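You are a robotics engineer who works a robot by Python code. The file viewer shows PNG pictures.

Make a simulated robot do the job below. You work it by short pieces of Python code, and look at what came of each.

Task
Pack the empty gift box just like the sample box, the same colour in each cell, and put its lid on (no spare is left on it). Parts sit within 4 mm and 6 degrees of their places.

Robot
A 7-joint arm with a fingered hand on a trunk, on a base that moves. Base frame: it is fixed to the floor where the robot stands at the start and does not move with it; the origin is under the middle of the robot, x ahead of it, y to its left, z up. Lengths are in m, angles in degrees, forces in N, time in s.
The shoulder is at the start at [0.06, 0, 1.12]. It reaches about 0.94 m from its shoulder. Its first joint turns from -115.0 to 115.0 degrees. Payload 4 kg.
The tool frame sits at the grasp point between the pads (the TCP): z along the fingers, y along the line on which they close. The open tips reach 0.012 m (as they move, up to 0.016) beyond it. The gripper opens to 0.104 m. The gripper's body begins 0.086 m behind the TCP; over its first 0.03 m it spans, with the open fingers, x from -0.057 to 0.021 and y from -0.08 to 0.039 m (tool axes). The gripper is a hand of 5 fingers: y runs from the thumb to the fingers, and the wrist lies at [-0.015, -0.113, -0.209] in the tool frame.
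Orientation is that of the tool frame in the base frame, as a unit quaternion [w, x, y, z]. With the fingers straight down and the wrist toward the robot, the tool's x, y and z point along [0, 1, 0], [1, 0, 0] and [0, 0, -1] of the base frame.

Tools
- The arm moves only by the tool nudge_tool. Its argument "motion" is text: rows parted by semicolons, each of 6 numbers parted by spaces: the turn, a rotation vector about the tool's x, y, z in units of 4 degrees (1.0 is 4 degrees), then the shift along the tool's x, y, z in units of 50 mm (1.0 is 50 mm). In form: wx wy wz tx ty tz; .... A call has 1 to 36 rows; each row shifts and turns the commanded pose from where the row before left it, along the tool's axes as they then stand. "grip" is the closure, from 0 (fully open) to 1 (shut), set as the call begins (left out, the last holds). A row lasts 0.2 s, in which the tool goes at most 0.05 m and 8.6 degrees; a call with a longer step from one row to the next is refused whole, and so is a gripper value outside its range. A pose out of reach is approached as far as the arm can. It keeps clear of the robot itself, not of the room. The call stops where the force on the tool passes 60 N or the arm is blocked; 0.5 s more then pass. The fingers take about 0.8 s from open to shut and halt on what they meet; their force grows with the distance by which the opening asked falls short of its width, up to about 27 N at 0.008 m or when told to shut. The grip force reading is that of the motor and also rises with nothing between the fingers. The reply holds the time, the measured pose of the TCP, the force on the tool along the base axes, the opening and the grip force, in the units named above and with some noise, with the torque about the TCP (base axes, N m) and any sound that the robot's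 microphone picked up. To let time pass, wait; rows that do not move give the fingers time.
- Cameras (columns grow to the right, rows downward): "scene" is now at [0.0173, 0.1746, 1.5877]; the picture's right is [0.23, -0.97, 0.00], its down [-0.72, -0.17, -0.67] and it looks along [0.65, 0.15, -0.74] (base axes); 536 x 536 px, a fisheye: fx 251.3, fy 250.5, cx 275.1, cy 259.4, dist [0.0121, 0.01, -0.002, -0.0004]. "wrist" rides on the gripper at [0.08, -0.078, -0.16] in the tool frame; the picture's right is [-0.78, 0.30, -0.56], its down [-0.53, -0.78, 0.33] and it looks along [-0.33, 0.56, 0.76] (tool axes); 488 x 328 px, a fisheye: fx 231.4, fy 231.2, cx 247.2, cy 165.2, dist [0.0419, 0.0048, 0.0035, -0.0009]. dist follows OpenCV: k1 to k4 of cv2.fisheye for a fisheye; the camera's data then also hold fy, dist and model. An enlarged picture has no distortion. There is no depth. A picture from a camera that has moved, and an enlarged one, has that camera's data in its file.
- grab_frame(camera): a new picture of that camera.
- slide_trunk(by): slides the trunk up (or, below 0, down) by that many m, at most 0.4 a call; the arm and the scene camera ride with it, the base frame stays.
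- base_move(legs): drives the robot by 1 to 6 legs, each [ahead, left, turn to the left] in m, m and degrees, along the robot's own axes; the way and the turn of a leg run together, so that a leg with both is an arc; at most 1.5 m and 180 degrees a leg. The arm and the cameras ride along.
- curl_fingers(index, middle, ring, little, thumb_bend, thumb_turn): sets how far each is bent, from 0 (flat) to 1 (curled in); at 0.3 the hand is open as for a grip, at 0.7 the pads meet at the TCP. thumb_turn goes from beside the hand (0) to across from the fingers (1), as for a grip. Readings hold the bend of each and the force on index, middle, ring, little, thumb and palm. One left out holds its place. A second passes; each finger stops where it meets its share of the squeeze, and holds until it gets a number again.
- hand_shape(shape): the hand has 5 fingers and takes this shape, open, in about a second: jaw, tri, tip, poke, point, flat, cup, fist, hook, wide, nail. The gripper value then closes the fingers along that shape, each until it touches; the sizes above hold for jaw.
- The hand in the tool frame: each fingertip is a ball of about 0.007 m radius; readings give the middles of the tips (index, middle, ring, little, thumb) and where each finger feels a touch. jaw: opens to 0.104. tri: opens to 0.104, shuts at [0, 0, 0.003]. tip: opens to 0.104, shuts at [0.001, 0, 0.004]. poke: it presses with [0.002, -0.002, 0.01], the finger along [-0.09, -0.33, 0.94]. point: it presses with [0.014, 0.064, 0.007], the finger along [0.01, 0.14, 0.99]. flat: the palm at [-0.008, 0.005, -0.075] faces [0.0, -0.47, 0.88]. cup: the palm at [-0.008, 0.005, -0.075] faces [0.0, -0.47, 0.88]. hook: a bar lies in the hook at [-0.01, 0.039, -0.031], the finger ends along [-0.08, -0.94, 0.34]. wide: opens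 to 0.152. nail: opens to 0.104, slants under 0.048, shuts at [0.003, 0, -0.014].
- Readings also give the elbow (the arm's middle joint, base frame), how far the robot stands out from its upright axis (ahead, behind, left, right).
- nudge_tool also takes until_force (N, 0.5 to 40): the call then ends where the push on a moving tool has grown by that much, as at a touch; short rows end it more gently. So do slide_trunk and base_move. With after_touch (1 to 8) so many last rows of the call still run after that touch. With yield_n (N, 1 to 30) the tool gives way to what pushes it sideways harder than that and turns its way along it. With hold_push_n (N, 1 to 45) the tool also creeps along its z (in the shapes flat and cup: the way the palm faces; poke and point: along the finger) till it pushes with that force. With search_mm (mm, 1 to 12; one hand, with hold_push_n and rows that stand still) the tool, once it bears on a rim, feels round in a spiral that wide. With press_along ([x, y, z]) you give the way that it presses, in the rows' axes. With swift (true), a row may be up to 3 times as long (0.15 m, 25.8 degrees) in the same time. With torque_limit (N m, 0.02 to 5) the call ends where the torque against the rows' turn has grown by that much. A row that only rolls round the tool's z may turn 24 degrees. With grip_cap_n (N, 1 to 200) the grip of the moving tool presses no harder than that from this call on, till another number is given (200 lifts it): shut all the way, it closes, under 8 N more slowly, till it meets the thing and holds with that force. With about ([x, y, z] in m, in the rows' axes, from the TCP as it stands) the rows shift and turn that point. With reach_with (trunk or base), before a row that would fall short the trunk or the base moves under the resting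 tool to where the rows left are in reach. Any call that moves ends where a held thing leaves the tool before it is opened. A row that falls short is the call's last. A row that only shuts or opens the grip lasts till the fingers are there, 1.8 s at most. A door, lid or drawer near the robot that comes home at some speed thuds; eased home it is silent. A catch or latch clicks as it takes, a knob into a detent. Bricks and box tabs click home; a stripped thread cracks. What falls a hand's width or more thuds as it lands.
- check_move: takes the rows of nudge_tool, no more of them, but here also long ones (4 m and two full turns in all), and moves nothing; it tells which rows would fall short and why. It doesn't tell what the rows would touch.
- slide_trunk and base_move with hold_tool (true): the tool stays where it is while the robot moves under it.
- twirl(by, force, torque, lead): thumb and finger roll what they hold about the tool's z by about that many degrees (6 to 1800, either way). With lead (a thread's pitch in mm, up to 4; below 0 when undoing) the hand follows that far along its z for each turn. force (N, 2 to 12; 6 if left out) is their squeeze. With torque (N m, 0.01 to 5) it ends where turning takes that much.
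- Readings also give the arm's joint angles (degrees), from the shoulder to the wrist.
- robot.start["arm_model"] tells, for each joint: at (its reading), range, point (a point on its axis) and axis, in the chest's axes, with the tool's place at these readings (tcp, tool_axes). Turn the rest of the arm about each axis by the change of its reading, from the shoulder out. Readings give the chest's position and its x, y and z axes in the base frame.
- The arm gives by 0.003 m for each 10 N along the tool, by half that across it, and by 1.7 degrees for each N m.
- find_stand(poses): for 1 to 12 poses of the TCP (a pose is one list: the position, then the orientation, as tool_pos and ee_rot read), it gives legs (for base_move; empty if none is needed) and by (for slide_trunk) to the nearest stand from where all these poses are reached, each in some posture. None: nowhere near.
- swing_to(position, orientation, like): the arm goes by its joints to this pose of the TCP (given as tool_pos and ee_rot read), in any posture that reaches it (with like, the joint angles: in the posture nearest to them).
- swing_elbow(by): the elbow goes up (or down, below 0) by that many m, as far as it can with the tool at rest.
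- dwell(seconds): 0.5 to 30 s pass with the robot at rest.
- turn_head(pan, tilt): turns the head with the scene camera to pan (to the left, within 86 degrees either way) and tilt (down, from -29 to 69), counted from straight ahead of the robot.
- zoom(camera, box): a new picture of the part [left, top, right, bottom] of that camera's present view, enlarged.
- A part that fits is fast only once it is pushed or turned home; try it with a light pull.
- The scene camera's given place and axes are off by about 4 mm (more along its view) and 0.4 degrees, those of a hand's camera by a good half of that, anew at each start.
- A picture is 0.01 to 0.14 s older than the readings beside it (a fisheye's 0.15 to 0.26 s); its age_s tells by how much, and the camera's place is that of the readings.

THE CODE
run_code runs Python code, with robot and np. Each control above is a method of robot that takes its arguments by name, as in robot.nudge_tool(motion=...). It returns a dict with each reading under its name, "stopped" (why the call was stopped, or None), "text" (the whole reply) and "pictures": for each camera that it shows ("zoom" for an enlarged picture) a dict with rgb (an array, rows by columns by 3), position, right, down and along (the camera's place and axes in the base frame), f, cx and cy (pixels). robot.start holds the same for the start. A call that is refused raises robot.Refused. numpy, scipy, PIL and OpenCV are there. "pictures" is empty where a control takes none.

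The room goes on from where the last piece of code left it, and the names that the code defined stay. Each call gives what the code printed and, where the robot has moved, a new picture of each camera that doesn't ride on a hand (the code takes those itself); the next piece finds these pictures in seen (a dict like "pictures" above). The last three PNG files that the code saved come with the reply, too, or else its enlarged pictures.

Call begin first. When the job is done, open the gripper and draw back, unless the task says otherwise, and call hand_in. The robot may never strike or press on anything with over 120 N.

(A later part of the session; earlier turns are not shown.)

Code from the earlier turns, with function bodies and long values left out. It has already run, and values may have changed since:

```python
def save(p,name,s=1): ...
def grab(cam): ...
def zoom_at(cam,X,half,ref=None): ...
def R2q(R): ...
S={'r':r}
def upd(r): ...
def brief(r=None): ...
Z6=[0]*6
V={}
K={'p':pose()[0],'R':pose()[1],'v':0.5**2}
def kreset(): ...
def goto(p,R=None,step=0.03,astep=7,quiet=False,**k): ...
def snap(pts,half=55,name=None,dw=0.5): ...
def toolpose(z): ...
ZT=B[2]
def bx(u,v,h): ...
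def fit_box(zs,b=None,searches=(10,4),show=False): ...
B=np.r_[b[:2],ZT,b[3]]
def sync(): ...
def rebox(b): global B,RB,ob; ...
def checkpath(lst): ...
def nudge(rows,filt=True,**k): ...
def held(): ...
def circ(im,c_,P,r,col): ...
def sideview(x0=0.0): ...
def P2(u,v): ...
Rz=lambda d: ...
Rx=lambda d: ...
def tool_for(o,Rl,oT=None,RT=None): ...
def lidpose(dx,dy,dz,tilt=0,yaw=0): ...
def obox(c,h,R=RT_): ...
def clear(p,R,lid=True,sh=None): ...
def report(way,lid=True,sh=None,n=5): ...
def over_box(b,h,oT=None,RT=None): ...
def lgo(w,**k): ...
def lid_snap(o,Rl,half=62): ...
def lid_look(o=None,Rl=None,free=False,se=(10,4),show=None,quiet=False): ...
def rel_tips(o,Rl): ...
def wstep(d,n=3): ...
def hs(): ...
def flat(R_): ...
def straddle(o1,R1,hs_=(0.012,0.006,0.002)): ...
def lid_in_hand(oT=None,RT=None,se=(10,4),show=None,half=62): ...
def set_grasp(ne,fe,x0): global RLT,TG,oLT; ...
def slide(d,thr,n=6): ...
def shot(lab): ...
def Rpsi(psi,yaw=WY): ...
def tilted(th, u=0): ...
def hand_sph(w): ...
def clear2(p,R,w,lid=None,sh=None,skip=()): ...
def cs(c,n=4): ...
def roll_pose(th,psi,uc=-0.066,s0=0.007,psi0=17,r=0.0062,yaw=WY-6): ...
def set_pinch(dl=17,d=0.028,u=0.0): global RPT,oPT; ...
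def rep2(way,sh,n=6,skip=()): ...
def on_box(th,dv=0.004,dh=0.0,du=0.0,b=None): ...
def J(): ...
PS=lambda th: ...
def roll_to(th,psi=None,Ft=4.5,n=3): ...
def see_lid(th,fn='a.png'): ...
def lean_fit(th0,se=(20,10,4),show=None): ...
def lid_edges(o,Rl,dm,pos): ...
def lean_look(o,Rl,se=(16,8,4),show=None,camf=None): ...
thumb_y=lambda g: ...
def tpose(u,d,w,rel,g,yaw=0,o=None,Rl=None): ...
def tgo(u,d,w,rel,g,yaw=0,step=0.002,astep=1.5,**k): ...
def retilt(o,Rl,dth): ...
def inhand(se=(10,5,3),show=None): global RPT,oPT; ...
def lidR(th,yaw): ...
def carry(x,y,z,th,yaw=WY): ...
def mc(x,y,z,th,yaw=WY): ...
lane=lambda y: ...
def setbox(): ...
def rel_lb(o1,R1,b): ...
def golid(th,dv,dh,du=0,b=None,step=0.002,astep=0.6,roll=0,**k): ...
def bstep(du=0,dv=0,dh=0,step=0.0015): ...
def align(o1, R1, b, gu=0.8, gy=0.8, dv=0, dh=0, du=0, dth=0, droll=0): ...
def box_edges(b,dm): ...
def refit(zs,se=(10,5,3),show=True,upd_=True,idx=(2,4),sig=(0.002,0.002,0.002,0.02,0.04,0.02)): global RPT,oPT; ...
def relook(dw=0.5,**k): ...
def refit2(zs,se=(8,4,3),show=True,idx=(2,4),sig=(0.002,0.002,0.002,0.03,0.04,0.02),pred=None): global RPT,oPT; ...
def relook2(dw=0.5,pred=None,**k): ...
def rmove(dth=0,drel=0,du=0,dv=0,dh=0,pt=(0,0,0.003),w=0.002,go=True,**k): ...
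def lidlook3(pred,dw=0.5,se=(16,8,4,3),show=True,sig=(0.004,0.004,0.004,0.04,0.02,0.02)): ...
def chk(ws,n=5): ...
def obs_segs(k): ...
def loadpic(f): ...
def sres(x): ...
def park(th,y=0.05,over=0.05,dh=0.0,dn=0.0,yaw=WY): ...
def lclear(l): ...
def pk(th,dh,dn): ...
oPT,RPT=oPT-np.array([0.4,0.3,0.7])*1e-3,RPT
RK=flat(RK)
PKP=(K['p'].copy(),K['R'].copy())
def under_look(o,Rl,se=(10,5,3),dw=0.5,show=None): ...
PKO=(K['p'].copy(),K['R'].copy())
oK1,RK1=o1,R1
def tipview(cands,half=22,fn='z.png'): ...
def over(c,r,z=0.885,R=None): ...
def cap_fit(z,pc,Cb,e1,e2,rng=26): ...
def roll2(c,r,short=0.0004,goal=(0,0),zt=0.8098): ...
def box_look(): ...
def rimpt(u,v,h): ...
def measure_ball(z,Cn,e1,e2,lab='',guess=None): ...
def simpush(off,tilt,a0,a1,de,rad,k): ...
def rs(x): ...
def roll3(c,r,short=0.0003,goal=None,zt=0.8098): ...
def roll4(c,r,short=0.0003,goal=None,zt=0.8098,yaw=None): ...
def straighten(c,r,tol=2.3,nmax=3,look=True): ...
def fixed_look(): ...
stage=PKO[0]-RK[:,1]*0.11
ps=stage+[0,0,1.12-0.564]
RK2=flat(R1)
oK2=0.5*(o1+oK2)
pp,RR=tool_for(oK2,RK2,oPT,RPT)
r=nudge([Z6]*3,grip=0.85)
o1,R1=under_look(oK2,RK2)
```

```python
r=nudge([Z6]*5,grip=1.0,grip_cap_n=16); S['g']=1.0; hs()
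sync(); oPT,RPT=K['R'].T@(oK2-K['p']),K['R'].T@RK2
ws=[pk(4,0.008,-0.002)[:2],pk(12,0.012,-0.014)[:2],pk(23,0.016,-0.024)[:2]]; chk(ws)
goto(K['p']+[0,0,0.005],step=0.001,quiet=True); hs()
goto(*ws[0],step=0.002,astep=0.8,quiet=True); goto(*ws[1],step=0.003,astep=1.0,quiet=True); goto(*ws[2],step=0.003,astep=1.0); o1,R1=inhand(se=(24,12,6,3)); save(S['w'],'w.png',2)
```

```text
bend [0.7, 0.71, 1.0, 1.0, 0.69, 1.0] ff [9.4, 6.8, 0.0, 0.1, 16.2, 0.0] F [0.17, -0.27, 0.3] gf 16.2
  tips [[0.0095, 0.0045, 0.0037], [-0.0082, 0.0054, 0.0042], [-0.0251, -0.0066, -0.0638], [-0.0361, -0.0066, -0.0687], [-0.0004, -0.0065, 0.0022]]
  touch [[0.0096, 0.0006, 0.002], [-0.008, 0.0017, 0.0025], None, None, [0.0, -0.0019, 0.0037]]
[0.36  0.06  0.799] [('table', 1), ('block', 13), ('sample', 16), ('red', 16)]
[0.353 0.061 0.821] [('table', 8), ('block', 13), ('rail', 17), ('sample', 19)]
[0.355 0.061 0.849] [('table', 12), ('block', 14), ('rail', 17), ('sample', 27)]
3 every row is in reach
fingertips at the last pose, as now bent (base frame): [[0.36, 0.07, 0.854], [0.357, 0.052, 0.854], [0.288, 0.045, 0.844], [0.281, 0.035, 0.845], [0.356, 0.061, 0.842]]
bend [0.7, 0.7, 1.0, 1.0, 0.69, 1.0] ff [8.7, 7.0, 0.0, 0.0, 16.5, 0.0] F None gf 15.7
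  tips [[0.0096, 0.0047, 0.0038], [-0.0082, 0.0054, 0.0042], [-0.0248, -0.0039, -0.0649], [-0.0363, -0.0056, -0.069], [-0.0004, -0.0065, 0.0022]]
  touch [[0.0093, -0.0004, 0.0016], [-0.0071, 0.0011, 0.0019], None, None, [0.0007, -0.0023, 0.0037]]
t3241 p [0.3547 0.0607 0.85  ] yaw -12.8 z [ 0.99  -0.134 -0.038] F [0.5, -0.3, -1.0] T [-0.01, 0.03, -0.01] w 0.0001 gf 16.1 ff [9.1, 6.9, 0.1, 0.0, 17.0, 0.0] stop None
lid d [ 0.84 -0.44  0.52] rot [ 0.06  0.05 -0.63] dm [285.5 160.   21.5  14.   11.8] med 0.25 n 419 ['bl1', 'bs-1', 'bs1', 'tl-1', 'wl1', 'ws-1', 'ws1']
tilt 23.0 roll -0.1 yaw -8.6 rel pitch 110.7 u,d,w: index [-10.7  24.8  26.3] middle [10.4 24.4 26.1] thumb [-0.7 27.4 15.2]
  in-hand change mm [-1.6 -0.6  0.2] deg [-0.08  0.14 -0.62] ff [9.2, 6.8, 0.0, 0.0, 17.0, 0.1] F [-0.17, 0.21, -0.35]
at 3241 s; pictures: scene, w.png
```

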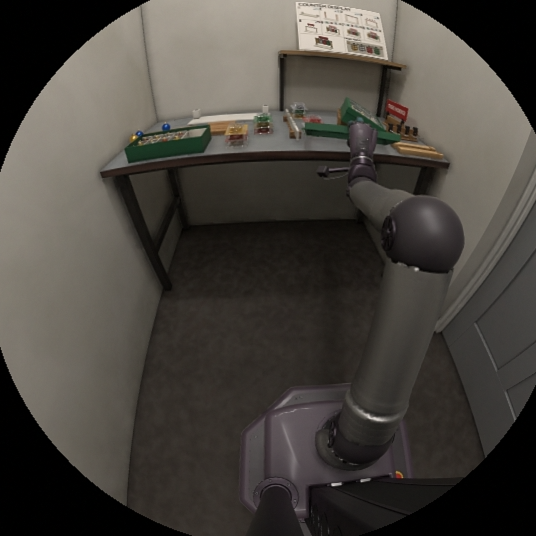

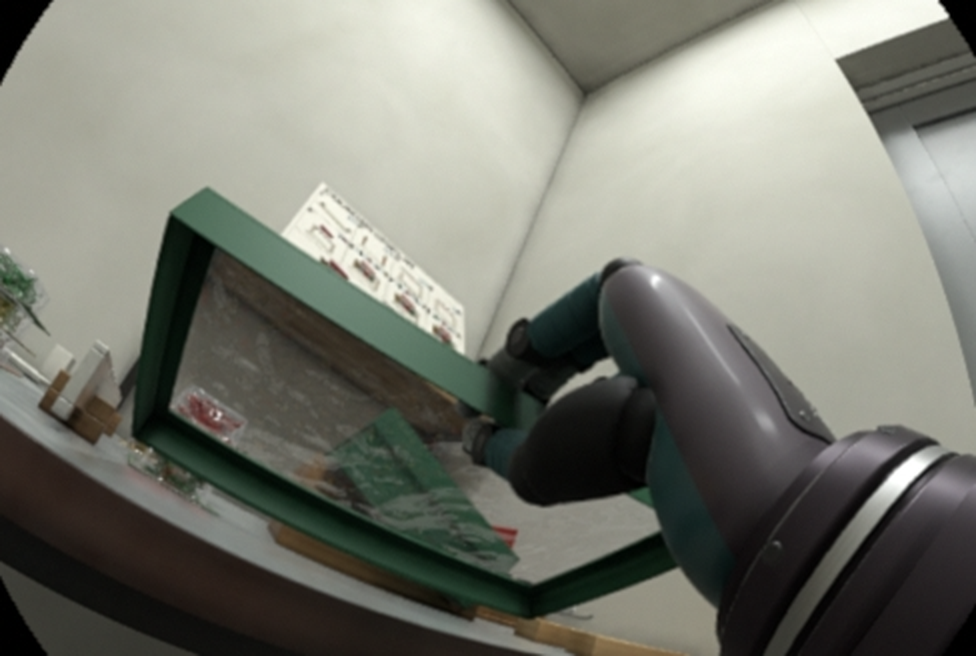

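```python
ws=[pk(30,0.075,-0.03)[:2]]; chk(ws); goto(*ws[0],step=0.004,astep=1.0,quiet=True)
r=upd(robot.slide_trunk(by=0.25,hold_tool=True)); kreset(); J(); o1,R1=inhand(se=(16,8,4))
ws=[carry(0.365,0.07,1.01,40,0)[:2]]; chk(ws); goto(*ws[0],step=0.005,astep=1.0,quiet=True)
r=upd(robot.base_move(legs=[[0.1,0,0]],hold_tool=True)); kreset(); J(); o1,R1=inhand(se=(16,8,4))
ws=[carry(0.38,0.18,1.01,42)[:2],carry(0.42,0.26,1.0,42)[:2]]; chk(ws)
for w_ in ws: goto(*w_,step=0.008,astep=1.0,quiet=True)
r=upd(robot.base_move(legs=[[0.12,0,0]],hold_tool=True)); kreset(); J(); o1,R1=inhand(se=(16,8,4))
ws=[carry(0.5,0.42,1.02,44)[:2]]; chk(ws); goto(*ws[0],step=0.008,astep=1.0,quiet=True)
bx_,by_,bh=S['r']['robot x, y, heading']
r=upd(robot.base_move(legs=[[-0.003-bx_,0.131-by_,0]],hold_tool=True)); kreset(); J(); print(r['robot x, y, heading']); r=upd(robot.turn_head(pan=45,tilt=40)); o1,R1=inhand(se=(16,8,4))
sc=grab('scene'); V['ref2']=[zoom_at('scene',bx(0.02,0,0.04),62,sc)]+[zoom_at('scene',bx(u,0,0.04),44,sc) for u in(-0.07,0.07)]; save(V['ref2'][0],'z1.png',2)
```

```text
[0.359 0.061 0.923] [('rail', 18), ('block', 21), ('table', 28), ('red', 31)]
1 every row is in reach
fingertips at the last pose, as now bent (base frame): [[0.364, 0.069, 0.926], [0.36, 0.049, 0.926], [0.29, 0.044, 0.928], [0.283, 0.033, 0.927], [0.359, 0.061, 0.914]]
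   j [8.3, 40.2, 1.1, 91.8, 0.4, -69.9, -1.0] el [-0.1264, 0.1049, 1.0788] chest [-0.4099, 0.1341, 0.8113]
lid d [ 1.22 -1.45 -0.04] rot [-2.48  0.49  1.54] dm [285.5 160.   21.5  14.   11.8] med 0.24 n 398 ['bl1', 'bs-1', 'bs1', 'tl-1', 'wl1', 'ws-1', 'ws1']
tilt 30.2 roll 2.7 yaw -6.9 rel pitch 110.9 u,d,w: index [-9.2 25.3 27.2] middle [ 7.8 25.4 26.6] thumb [-1.1 27.3 14.4]
  in-hand change mm [-1.3 -0.3 -0.3] deg [-0.15 -3.   -0.02] ff [9.5, 7.3, 0.0, 0.0, 17.7, 0.0] F [0.24, -0.13, -0.68]
[0.365 0.07  1.01 ] [('rail', 33), ('sample', 41), ('red', 54), ('block', 58)]
2 every row is in reach
fingertips at the last pose, as now bent (base frame): [[0.369, 0.078, 1.013], [0.369, 0.061, 1.013], [0.3, 0.045, 1.027], [0.295, 0.033, 1.026], [0.363, 0.07, 1.003]]
   j [13.4, 14.1, 2.0, 106.5, -11.5, -49.3, 12.5] el [-0.1689, 0.1152, 1.1519] chest [-0.3122, 0.135, 0.8108]
lid d [1.42 1.04 0.12] rot [ 0.6  -0.27 -0.04] dm [285.5 160.   21.5  14.   11.8] med 0.21 n 372 ['bl1', 'bs-1', 'bs1', 'tl-1', 'wl1', 'ws-1', 'ws1']
tilt 39.6 roll -0.4 yaw -0.0 rel pitch 110.6 u,d,w: index [-9.1 25.2 26.8] middle [ 7.1 24.7 25.5] thumb [-1.1 28.  14.2]
  in-hand change mm [1.3 0.2 0.5] deg [0.35 0.5  0.32] ff [8.5, 7.1, 0.1, 0.0, 16.6, 0.0] F [0.13, -0.28, 0.03]
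[0.38 0.18 1.01] [('sample', 44), ('rail', 86), ('red', 97), ('gold', 107)]
[0.42 0.26 1.  ] [('sample', 44), ('red', 65), ('rail', 76), ('gold', 83)]
4 every row is in reach
fingertips at the last pose, as now bent (base frame): [[0.423, 0.268, 1.003], [0.423, 0.251, 1.004], [0.358, 0.23, 1.02], [0.353, 0.218, 1.019], [0.417, 0.259, 0.993]]
   j [-8.1, 5.9, 8.9, 116.6, 19.0, -50.4, -15.2] el [-0.0984, 0.1401, 1.1587] chest [-0.193, 0.136, 0.8116]
lid d [ 0.5  -0.11 -1.19] rot [ 1.23  0.03 -1.35] dm [285.5 160.   21.5  14.   11.8] med 0.23 n 371 ['bl1', 'bs-1', 'bs1', 'tl-1', 'wl1', 'ws-1', 'ws1']
tilt 41.9 roll -1.4 yaw 2.6 rel pitch 110.4 u,d,w: index [-8.6 25.7 26.7] middle [ 9.1 24.2 26.3] thumb [-1.3 28.  14.4]
  in-hand change mm [ 0.1 -0.1 -0.1] deg [ 0.12  1.76 -0.08] ff [8.7, 6.8, 0.0, 0.0, 16.5, 0.0] F [0.1, -0.33, -0.45]
[0.5  0.42 1.02] [('red', 63), ('rail', 78), ('gold', 88), ('box', 92)]
3 every row is in reach
fingertips at the last pose, as now bent (base frame): [[0.504, 0.428, 1.022], [0.505, 0.41, 1.023], [0.44, 0.39, 1.042], [0.435, 0.378, 1.042], [0.498, 0.42, 1.012]]
   j [-30.8, 3.3, 20.2, 114.2, 54.1, -62.2, -47.8] el [0.0725, 0.1447, 1.1617] chest [-0.0026, 0.1331, 0.8112]
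[-0.0021, 0.1334, 0.6]
lid d [ 0.03 -3.74  0.23] rot [-3.38  0.21  1.13] dm [285.5 160.   21.5  14.   11.8] med 0.13 n 465 ['bl1', 'bs-1', 'bs1', 'tl-1', 'wl1', 'ws-1', 'ws1']
tilt 44.5 roll 3.4 yaw 5.2 rel pitch 110.9 u,d,w: index [-8.9 25.6 26.8] middle [ 8.  24.2 25.7] thumb [-1.  28.6 14.2]
  in-hand change mm [-3.9 -0.1 -0.6] deg [-0.44 -3.19 -1.51] ff [9.5, 7.1, 0.0, 0.0, 17.4, 0.0] F [0.22, 0.16, -0.43]
at 3280 s; pictures: scene, z1.png
```

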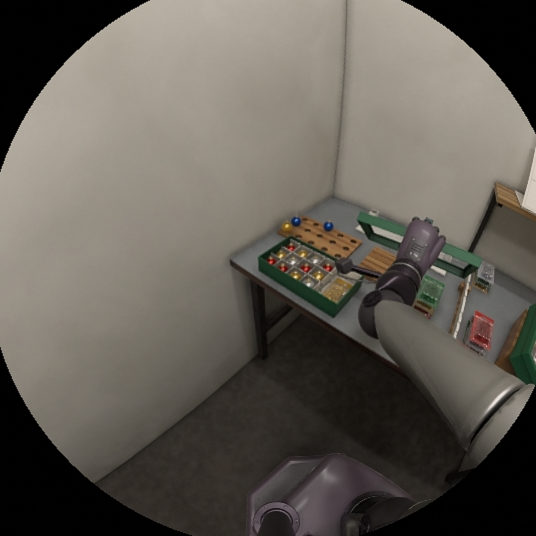

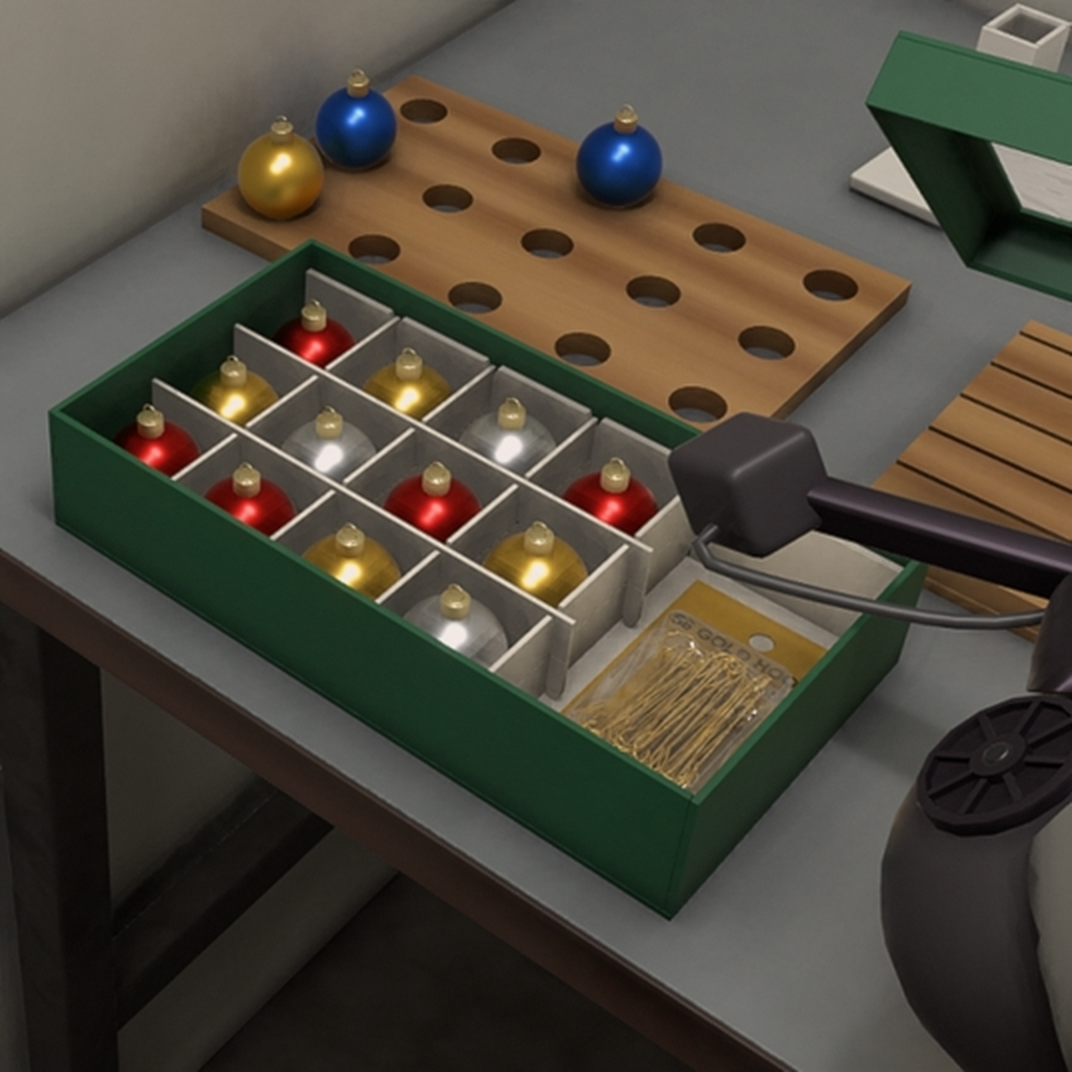

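```python
r=nudge([Z6]*3,grip=1.0,grip_cap_n=11)
for i in range(5):
    upd(robot.dwell(seconds=1.5)); o1,R1=inhand(se=(24,12,6,3))
```

```text
lid d [0.29 1.33 0.02] rot [ 0.01 -0.03  1.15] dm [285.5 160.   21.5  14.   11.8] med 0.15 n 478 ['bl1', 'bs-1', 'bs1', 'tl-1', 'wl1', 'ws-1', 'ws1']
tilt 44.5 roll 3.4 yaw 6.3 rel pitch 110.8 u,d,w: index [-9.9 24.8 26.6] middle [ 8.  25.1 26.7] thumb [-1.9 28.2 14.7]
  in-hand change mm [1.4 0.2 0.4] deg [ 0.1  -0.8   0.82] ff [6.9, 4.4, 0.0, 0.0, 12.1, 0.1] F [0.16, 0.12, 0.1]
lid d [-0.01  0.53 -0.12] rot [ 0.76 -0.29 -0.52] dm [285.5 160.   21.5  14.   11.8] med 0.14 n 477 ['bl1', 'bs-1', 'bs1', 'tl-1', 'wl1', 'ws-1', 'ws1']
tilt 44.1 roll 2.6 yaw 5.8 rel pitch 110.5 u,d,w: index [-9.9 24.9 26.8] middle [ 8.  25.1 27.2] thumb [-1.7 28.2 15. ]
  in-hand change mm [ 0.5 -0.1  0.1] deg [0.34 0.9  0.13] ff [6.8, 4.5, 0.0, 0.0, 11.9, 0.1] F [0.25, -0.14, -0.29]
lid d [-0.16  0.33 -0.03] rot [ 0.36  0.17 -0.08] dm [285.5 160.   21.5  14.   11.8] med 0.15 n 481 ['bl1', 'bs-1', 'bs1', 'tl-1', 'wl1', 'ws-1', 'ws1']
tilt 44.2 roll 2.3 yaw 5.7 rel pitch 110.6 u,d,w: index [-9.9 25.  26.6] middle [ 8.  25.1 27.2] thumb [-1.6 28.3 14.9]
  in-hand change mm [ 0.3 -0.  -0.1] deg [-0.13  0.33  0.21] ff [6.6, 4.5, 0.0, 0.0, 11.7, 0.1] F [-0.19, 0.13, -0.27]
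lid d [ 0.07 -0.22 -0.16] rot [-0.19  0.08 -0.4 ] dm [285.5 160.   21.5  14.   11.8] med 0.15 n 480 ['bl1', 'bs-1', 'bs1', 'tl-1', 'wl1', 'ws-1', 'ws1']
tilt 44.3 roll 2.5 yaw 5.3 rel pitch 110.7 u,d,w: index [-9.4 25.3 26.8] middle [ 9.1 24.6 27.1] thumb [-2.7 28.3 14.9]
  in-hand change mm [-0.2 -0.2  0.1] deg [-0.12  0.14 -0.42] ff [6.0, 5.0, 0.0, 0.1, 11.9, 0.0] F [0.09, 0.12, -0.27]
lid d [-0.06 -0.02  0.03] rot [-0.01 -0.02  0.01] dm [285.5 160.   21.5  14.   11.8] med 0.13 n 477 ['bl1', 'bs-1', 'bs1', 'tl-1', 'wl1', 'ws-1', 'ws1']
tilt 44.3 roll 2.5 yaw 5.3 rel pitch 110.7 u,d,w: index [-9.4 25.3 26.9] middle [ 9.1 24.6 27.1] thumb [-2.7 28.4 14.9]
  in-hand change mm [-0.   0.  -0.1] deg [ 0.02 -0.01 -0.  ] ff [6.1, 4.9, 0.1, 0.0, 12.0, 0.1] F [0.09, 0.15, -0.55]
at 3291 s; pictures: scene, 7084_zoom.png, 7085_zoom.png, 7086_zoom.png
```

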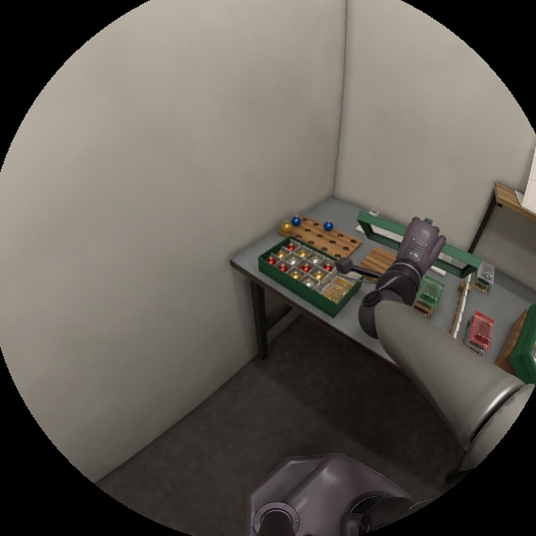

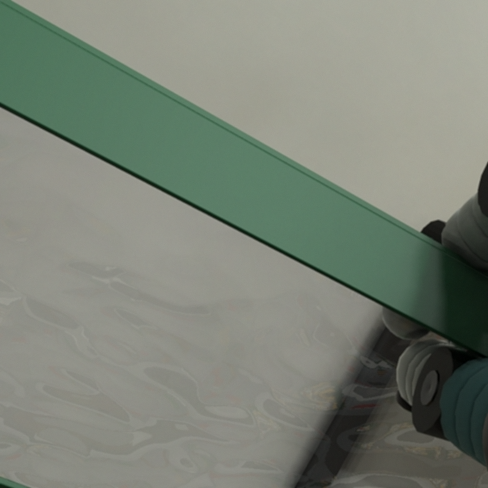

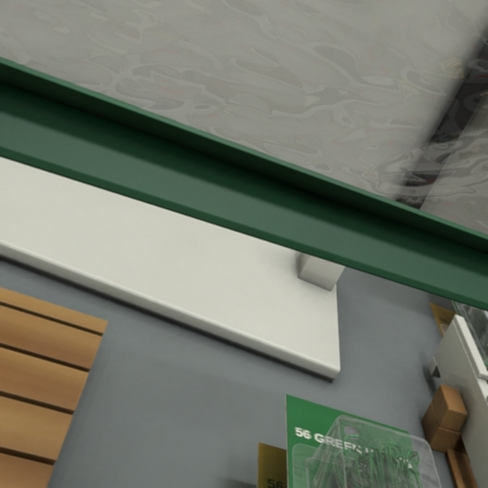

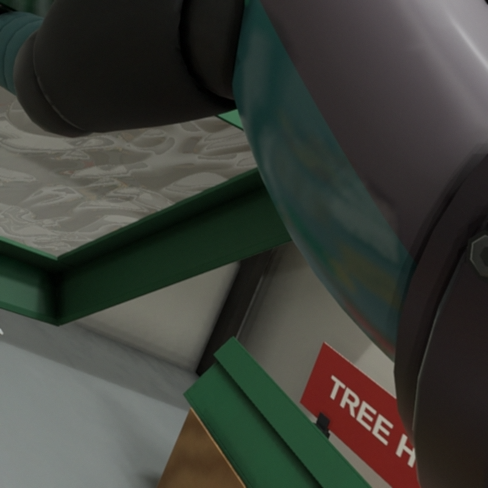

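```python
import inspect
brief()
print(K['p'],S['r']['finger forces'])
p1,R1_,l1=carry(0.45,0.62,1.02,45)
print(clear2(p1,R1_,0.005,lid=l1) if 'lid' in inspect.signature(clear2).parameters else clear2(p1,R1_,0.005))
o2,Rl2=on_box(35,0.009,0.085); p2,R2_=tool_for(o2,Rl2,oPT,RPT); print(p2,clear2(p2,R2_,0.005))
o3,Rl3=on_box(26,0.012,0.05); p3,R3_=tool_for(o3,Rl3,oPT,RPT); print(p3,clear2(p3,R3_,0.005))
print(chk([(p1,R1_),(p2,R2_),(p3,R3_)]))
```

```text
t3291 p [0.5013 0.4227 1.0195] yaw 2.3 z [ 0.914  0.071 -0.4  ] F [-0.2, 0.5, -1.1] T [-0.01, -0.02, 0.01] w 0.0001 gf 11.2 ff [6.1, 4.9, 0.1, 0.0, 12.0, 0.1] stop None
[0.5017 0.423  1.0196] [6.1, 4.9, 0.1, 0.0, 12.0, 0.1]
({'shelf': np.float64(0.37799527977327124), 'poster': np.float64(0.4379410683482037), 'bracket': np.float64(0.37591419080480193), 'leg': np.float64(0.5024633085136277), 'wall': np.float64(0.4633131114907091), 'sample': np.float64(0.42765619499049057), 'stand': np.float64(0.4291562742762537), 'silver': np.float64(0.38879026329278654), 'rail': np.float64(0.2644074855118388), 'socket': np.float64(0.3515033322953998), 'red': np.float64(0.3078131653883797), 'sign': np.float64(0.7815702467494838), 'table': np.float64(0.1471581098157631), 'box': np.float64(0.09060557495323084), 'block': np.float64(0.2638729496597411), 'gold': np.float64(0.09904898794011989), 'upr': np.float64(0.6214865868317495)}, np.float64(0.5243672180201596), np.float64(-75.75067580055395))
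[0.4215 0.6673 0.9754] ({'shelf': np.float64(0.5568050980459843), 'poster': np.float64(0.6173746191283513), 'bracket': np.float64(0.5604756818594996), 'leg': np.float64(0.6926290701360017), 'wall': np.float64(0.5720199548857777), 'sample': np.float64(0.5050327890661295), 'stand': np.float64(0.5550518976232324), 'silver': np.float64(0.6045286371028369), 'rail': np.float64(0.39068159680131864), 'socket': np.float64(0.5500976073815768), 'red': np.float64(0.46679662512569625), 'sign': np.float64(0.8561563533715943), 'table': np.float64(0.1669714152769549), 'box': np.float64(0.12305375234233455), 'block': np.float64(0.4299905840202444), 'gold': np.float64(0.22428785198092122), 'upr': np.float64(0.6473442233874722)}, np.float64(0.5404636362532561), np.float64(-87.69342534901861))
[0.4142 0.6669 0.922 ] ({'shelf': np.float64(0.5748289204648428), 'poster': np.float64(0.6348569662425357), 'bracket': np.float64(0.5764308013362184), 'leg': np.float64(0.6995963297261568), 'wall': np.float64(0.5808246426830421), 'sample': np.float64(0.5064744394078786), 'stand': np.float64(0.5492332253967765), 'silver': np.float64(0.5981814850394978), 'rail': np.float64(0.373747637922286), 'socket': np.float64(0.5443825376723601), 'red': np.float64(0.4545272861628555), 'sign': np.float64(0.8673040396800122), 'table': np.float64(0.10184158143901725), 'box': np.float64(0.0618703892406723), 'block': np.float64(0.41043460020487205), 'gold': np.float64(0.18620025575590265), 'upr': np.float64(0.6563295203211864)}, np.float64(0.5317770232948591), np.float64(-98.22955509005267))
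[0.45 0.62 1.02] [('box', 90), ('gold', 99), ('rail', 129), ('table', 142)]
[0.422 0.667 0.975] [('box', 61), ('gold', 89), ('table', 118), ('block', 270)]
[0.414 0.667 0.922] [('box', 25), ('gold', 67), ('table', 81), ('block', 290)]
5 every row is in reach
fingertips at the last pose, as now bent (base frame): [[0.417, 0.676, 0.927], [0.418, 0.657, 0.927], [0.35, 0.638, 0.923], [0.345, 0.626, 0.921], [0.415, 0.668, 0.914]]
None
at 3291 s; pictures: scene
```

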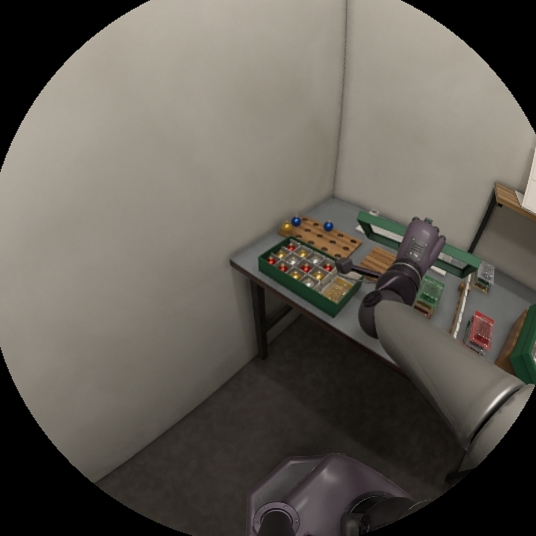

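```python
goto(p1,R1_,step=0.012,astep=2)
goto(p2,R2_,step=0.008,astep=1.5)
S['bskip']=(); S['lskip']=()
inhand(show='ih.png')
```

```text
t3295 p [0.4488 0.6209 1.0204] yaw -4.0 z [ 0.911  0.065 -0.407] F [0.0, 0.1, -0.9] T [0.01, 0.0, 0.01] w 0.0001 gf 11.2 ff [6.8, 5.0, 0.0, 0.1, 12.4, 0.0] stop None
t3297 p [0.4208 0.6695 0.9762] yaw -10.9 z [ 0.967  0.055 -0.247] F [0.3, 1.4, 0.2] T [0.01, 0.03, -0.02] w 0.0001 gf 11.3 ff [6.7, 5.0, 0.0, 0.1, 12.3, 0.1] stop None
lid d [-0.79  1.36  0.57] rot [0.67 0.25 0.02] dm [285.5 160.   21.5  14.   11.8] med 0.17 n 480 ['bl1', 'bs-1', 'bs1', 'tl-1', 'wl1', 'ws-1', 'ws1']
tilt 35.2 roll -0.7 yaw 3.2 rel pitch 110.9 u,d,w: index [-8.8 25.9 26.5] middle [ 8.7 24.7 27.2] thumb [-2.9 28.6 15. ]
  in-hand change mm [ 0.3 -0.1 -0.3] deg [-0.13  0.43  0.43] ff [6.8, 5.0, 0.0, 0.0, 12.4, 0.0] F [-0.4, 0.19, -0.44]
at 3298 s; pictures: scene
```

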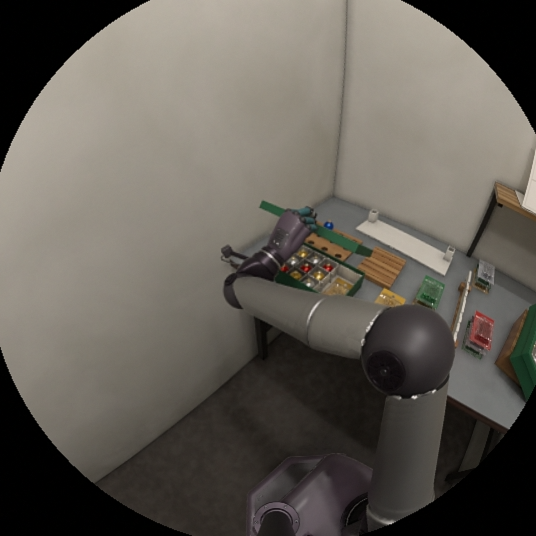

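```python
import os
print(os.getcwd(), os.path.exists('ih.png'))
golid(30,0.012,0.055,step=0.004,astep=1.0)
zs=snap([bx(-0.11,-0.05,0.05),bx(-0.11,0.06,0.05),bx(0.0,-0.06,0.05),bx(0.0,0.06,0.05),bx(0.11,0.0,0.05)],62)
b=fit_box(zs,searches=(14,6,3),show=True)
K['p'],K['R']=[a.copy() for a in toolpose(zs[0])]; K['v']=0.1
save(S['w'],'w.png',2)
```

```text
/workdir/runs/start0 True
hand clearance [('box', 77), ('table', 119)]
box d [ 1.85 -0.26  1.15] yaw 3.26 med 0.22 n 250 ['il-1', 'ol1', 'os-1']
at 3301 s; pictures: scene, box.png, w.png
```

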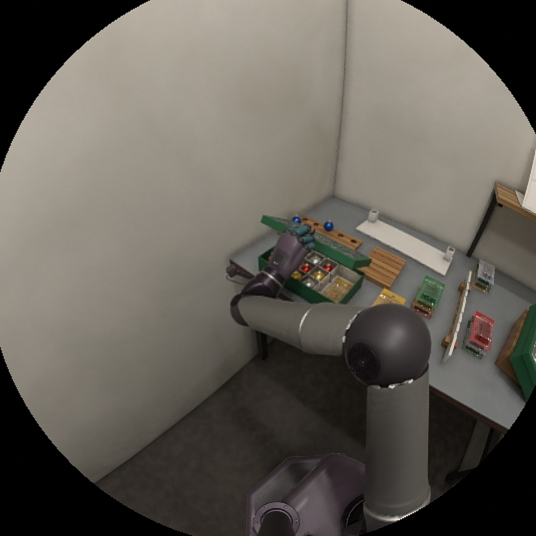

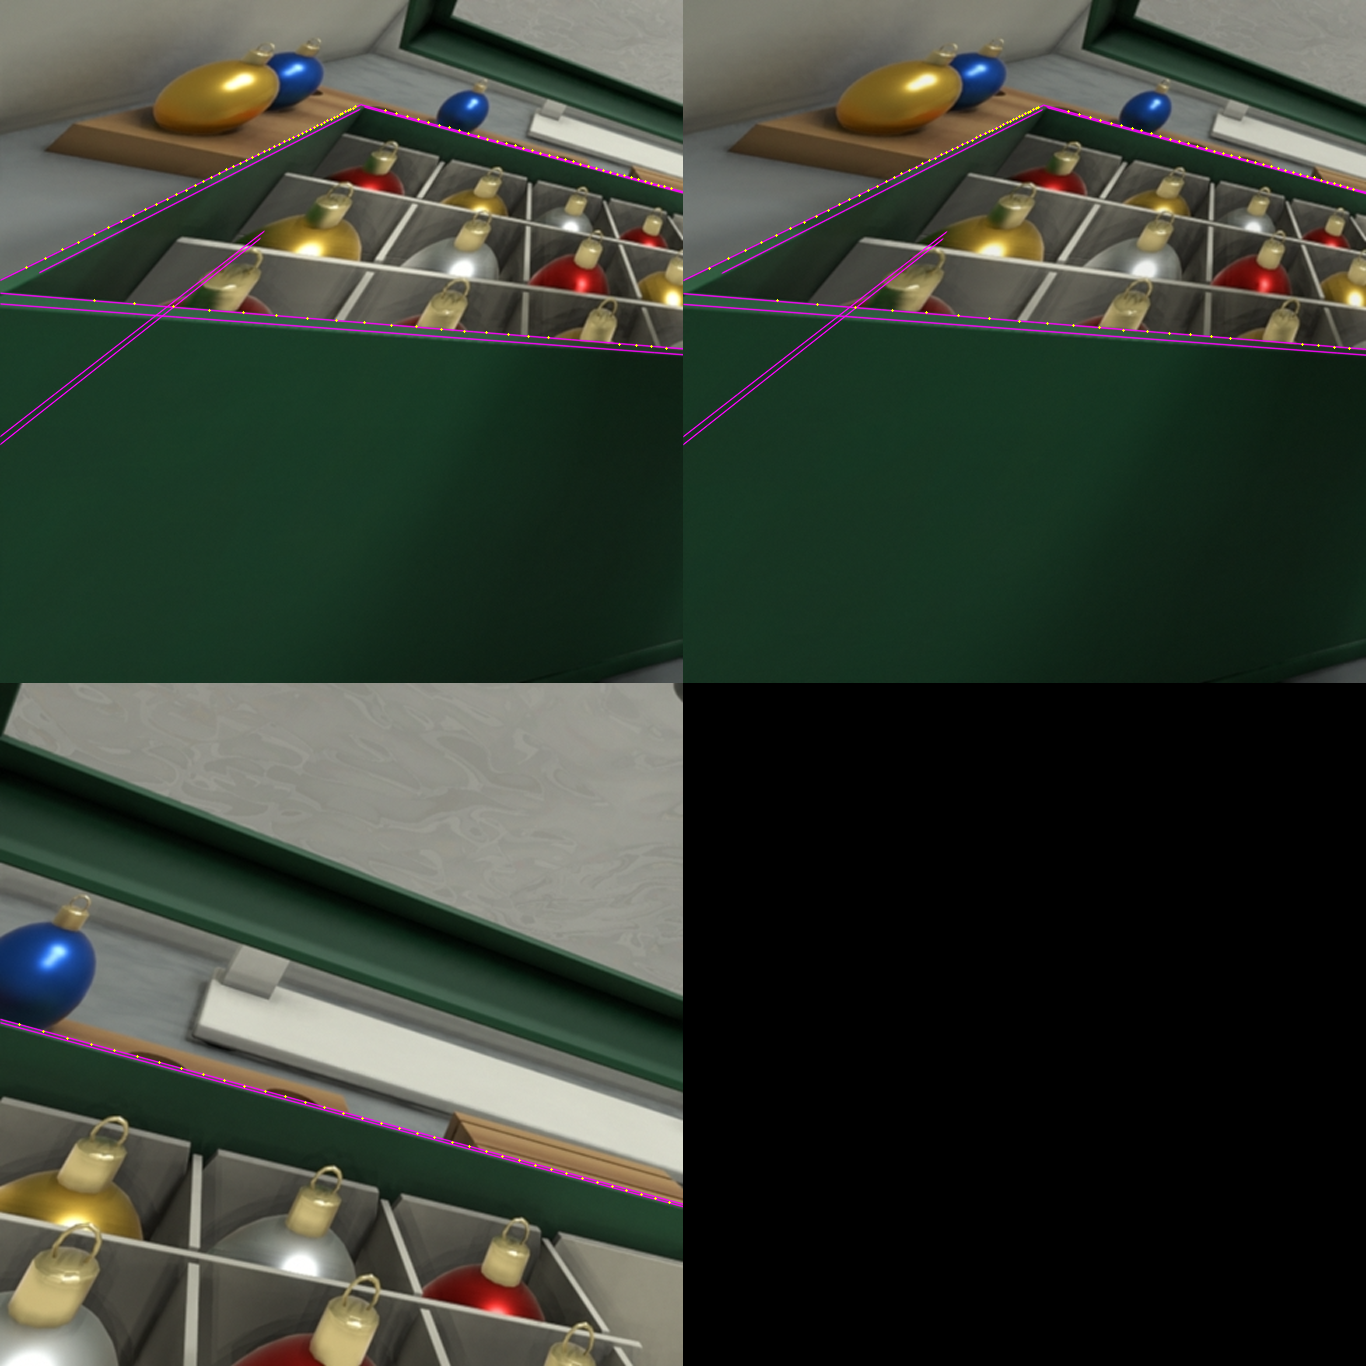

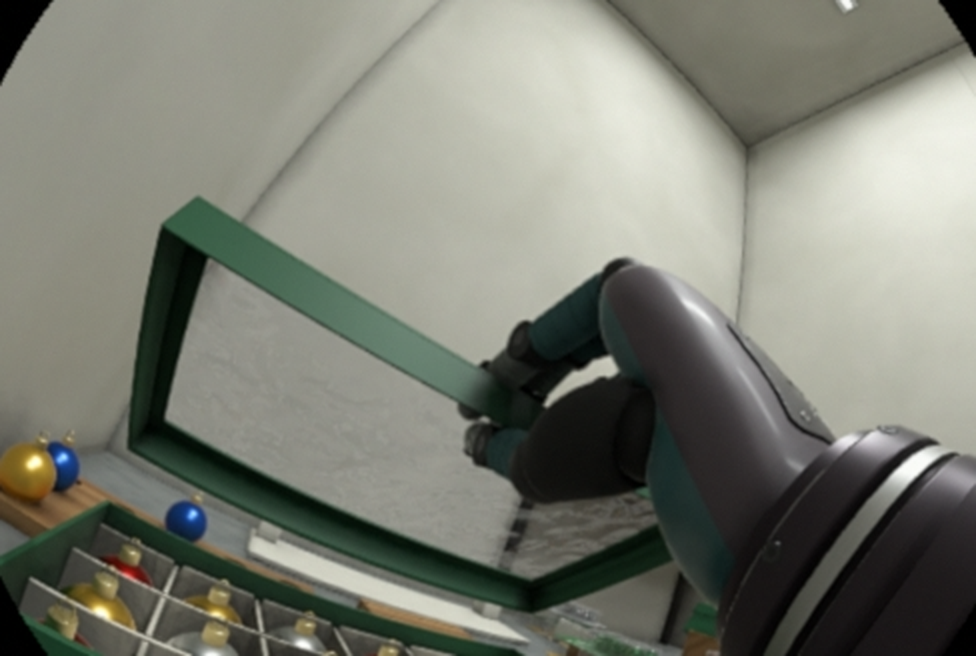

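```python
Bold=B.copy(); rebox(b); setbox()
golid(33,0.021,0.036)
o1,R1,b=relook()
```

```text
hand clearance [('box', 61), ('table', 105)]
lid d [ 0.06 -0.09  0.05] rot [ 0.24  0.47 -0.38] dm [285.5 160.   21.5  14.   11.8] med 0.19 n 540 ['bl1', 'bs-1', 'bs1', 'tl-1', 'wl1', 'ws-1', 'ws1']
box d [-1.22 -0.4   0.22] yaw 3.19 med 0.17 n 167 ['il-1', 'ol1', 'os-1', 'os1']
  in-hand change mm [-0.1  0.1  0. ] deg [-0.46  0.42 -0.17] ff [6.6, 5.5, 0.0, 0.0, 13.1, 0.0] F [0.4, -0.33, -0.29]
REL tilt 33.6 roll -0.23 yaw -0.69 | u far 1.19 u near -0.02 | far skirt gap L,R 6.1 2.7, height 6.2 5.1 | rim under plate 28.1 25.3, dv 1.6 -0.5 | near skirt gap -30.1 -26.6 height 92.6 91.5
at 3304 s; pictures: scene, rel.png
```

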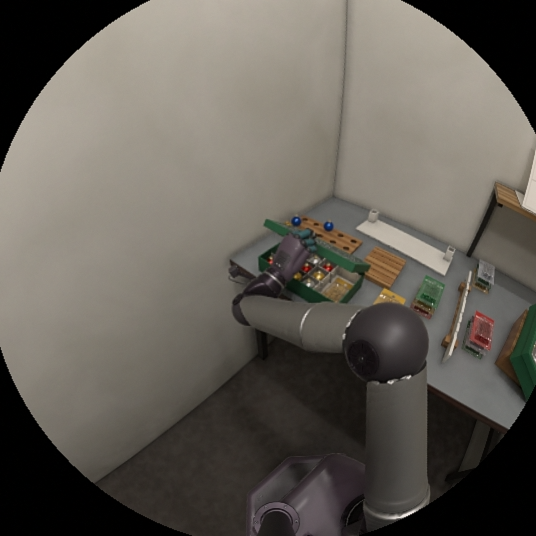

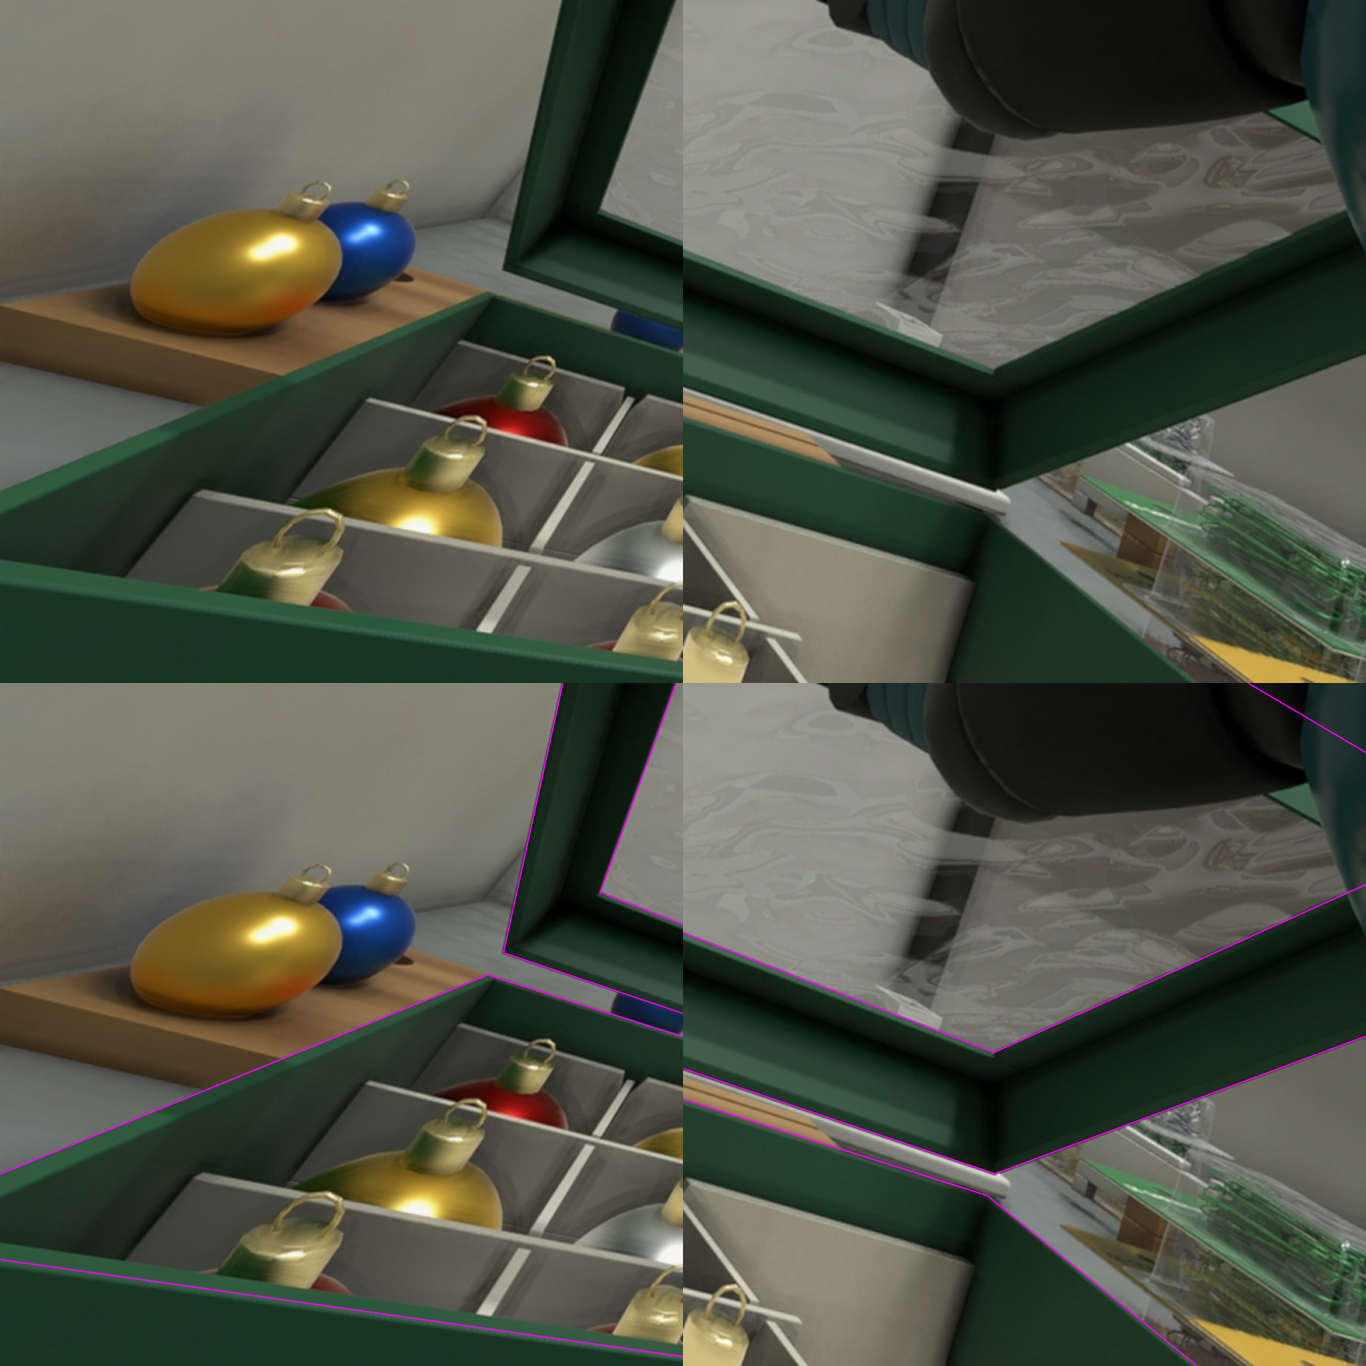

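```python
rebox(b); setbox()
align(o1,R1,b,gu=1.0,gy=0.9,dv=2.5,dh=-1.5)
o1,R1,b=relook(show=False)
o1,R1,b=relook(show=True)
```

```text
u 1.17 slope 0.45 move [-0.3  2.5 -1.5] [('box', 60), ('table', 104)]
lid d [ 0.27 -0.39  0.38] rot [-0.44 -0.77  0.08] dm [285.5 160.   21.5  14.   11.8] med 0.18 n 530 ['bl1', 'bs-1', 'bs1', 'tl-1', 'wl1', 'ws-1', 'ws1']
box d [ 0.8   0.61 -0.13] yaw 3.32 med 0.13 n 168 ['il-1', 'ol1', 'os-1', 'os1']
  in-hand change mm [-0.4  0.4  0.2] deg [ 0.75 -0.44 -0.19] ff [5.9, 5.0, 0.0, 0.1, 11.5, 0.0] F [-0.07, 0.14, -0.25]
REL tilt 32.5 roll -0.02 yaw -0.12 | u far -0.06 u near -0.31 | far skirt gap L,R 9.5 8.9, height 5.1 5.0 | rim under plate 28.9 28.5, dv 5.2 4.8 | near skirt gap -31.8 -31.2 height 89.0 88.9
lid d [-0.01 -0.06 -0.01] rot [ 0.   -0.01  0.03] dm [285.5 160.   21.5  14.   11.8] med 0.18 n 535 ['bl1', 'bs-1', 'bs1', 'tl-1', 'wl1', 'ws-1', 'ws1']
box d [ 0.66  0.51 -0.14] yaw 3.33 med 0.12 n 169 ['il-1', 'ol1', 'os-1', 'os1']
  in-hand change mm [-0.1 -0.  -0. ] deg [ 0.01 -0.02  0.03] ff [5.9, 4.9, 0.1, 0.0, 11.6, 0.1] F [-0.12, -0.04, -0.35]
REL tilt 32.5 roll -0.00 yaw -0.07 | u far -0.20 u near -0.35 | far skirt gap L,R 9.4 9.1, height 5.0 5.0 | rim under plate 28.8 28.6, dv 5.2 4.9 | near skirt gap -31.8 -31.4 height 89.0 89.0
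at 3306 s; pictures: scene, rel.png
```

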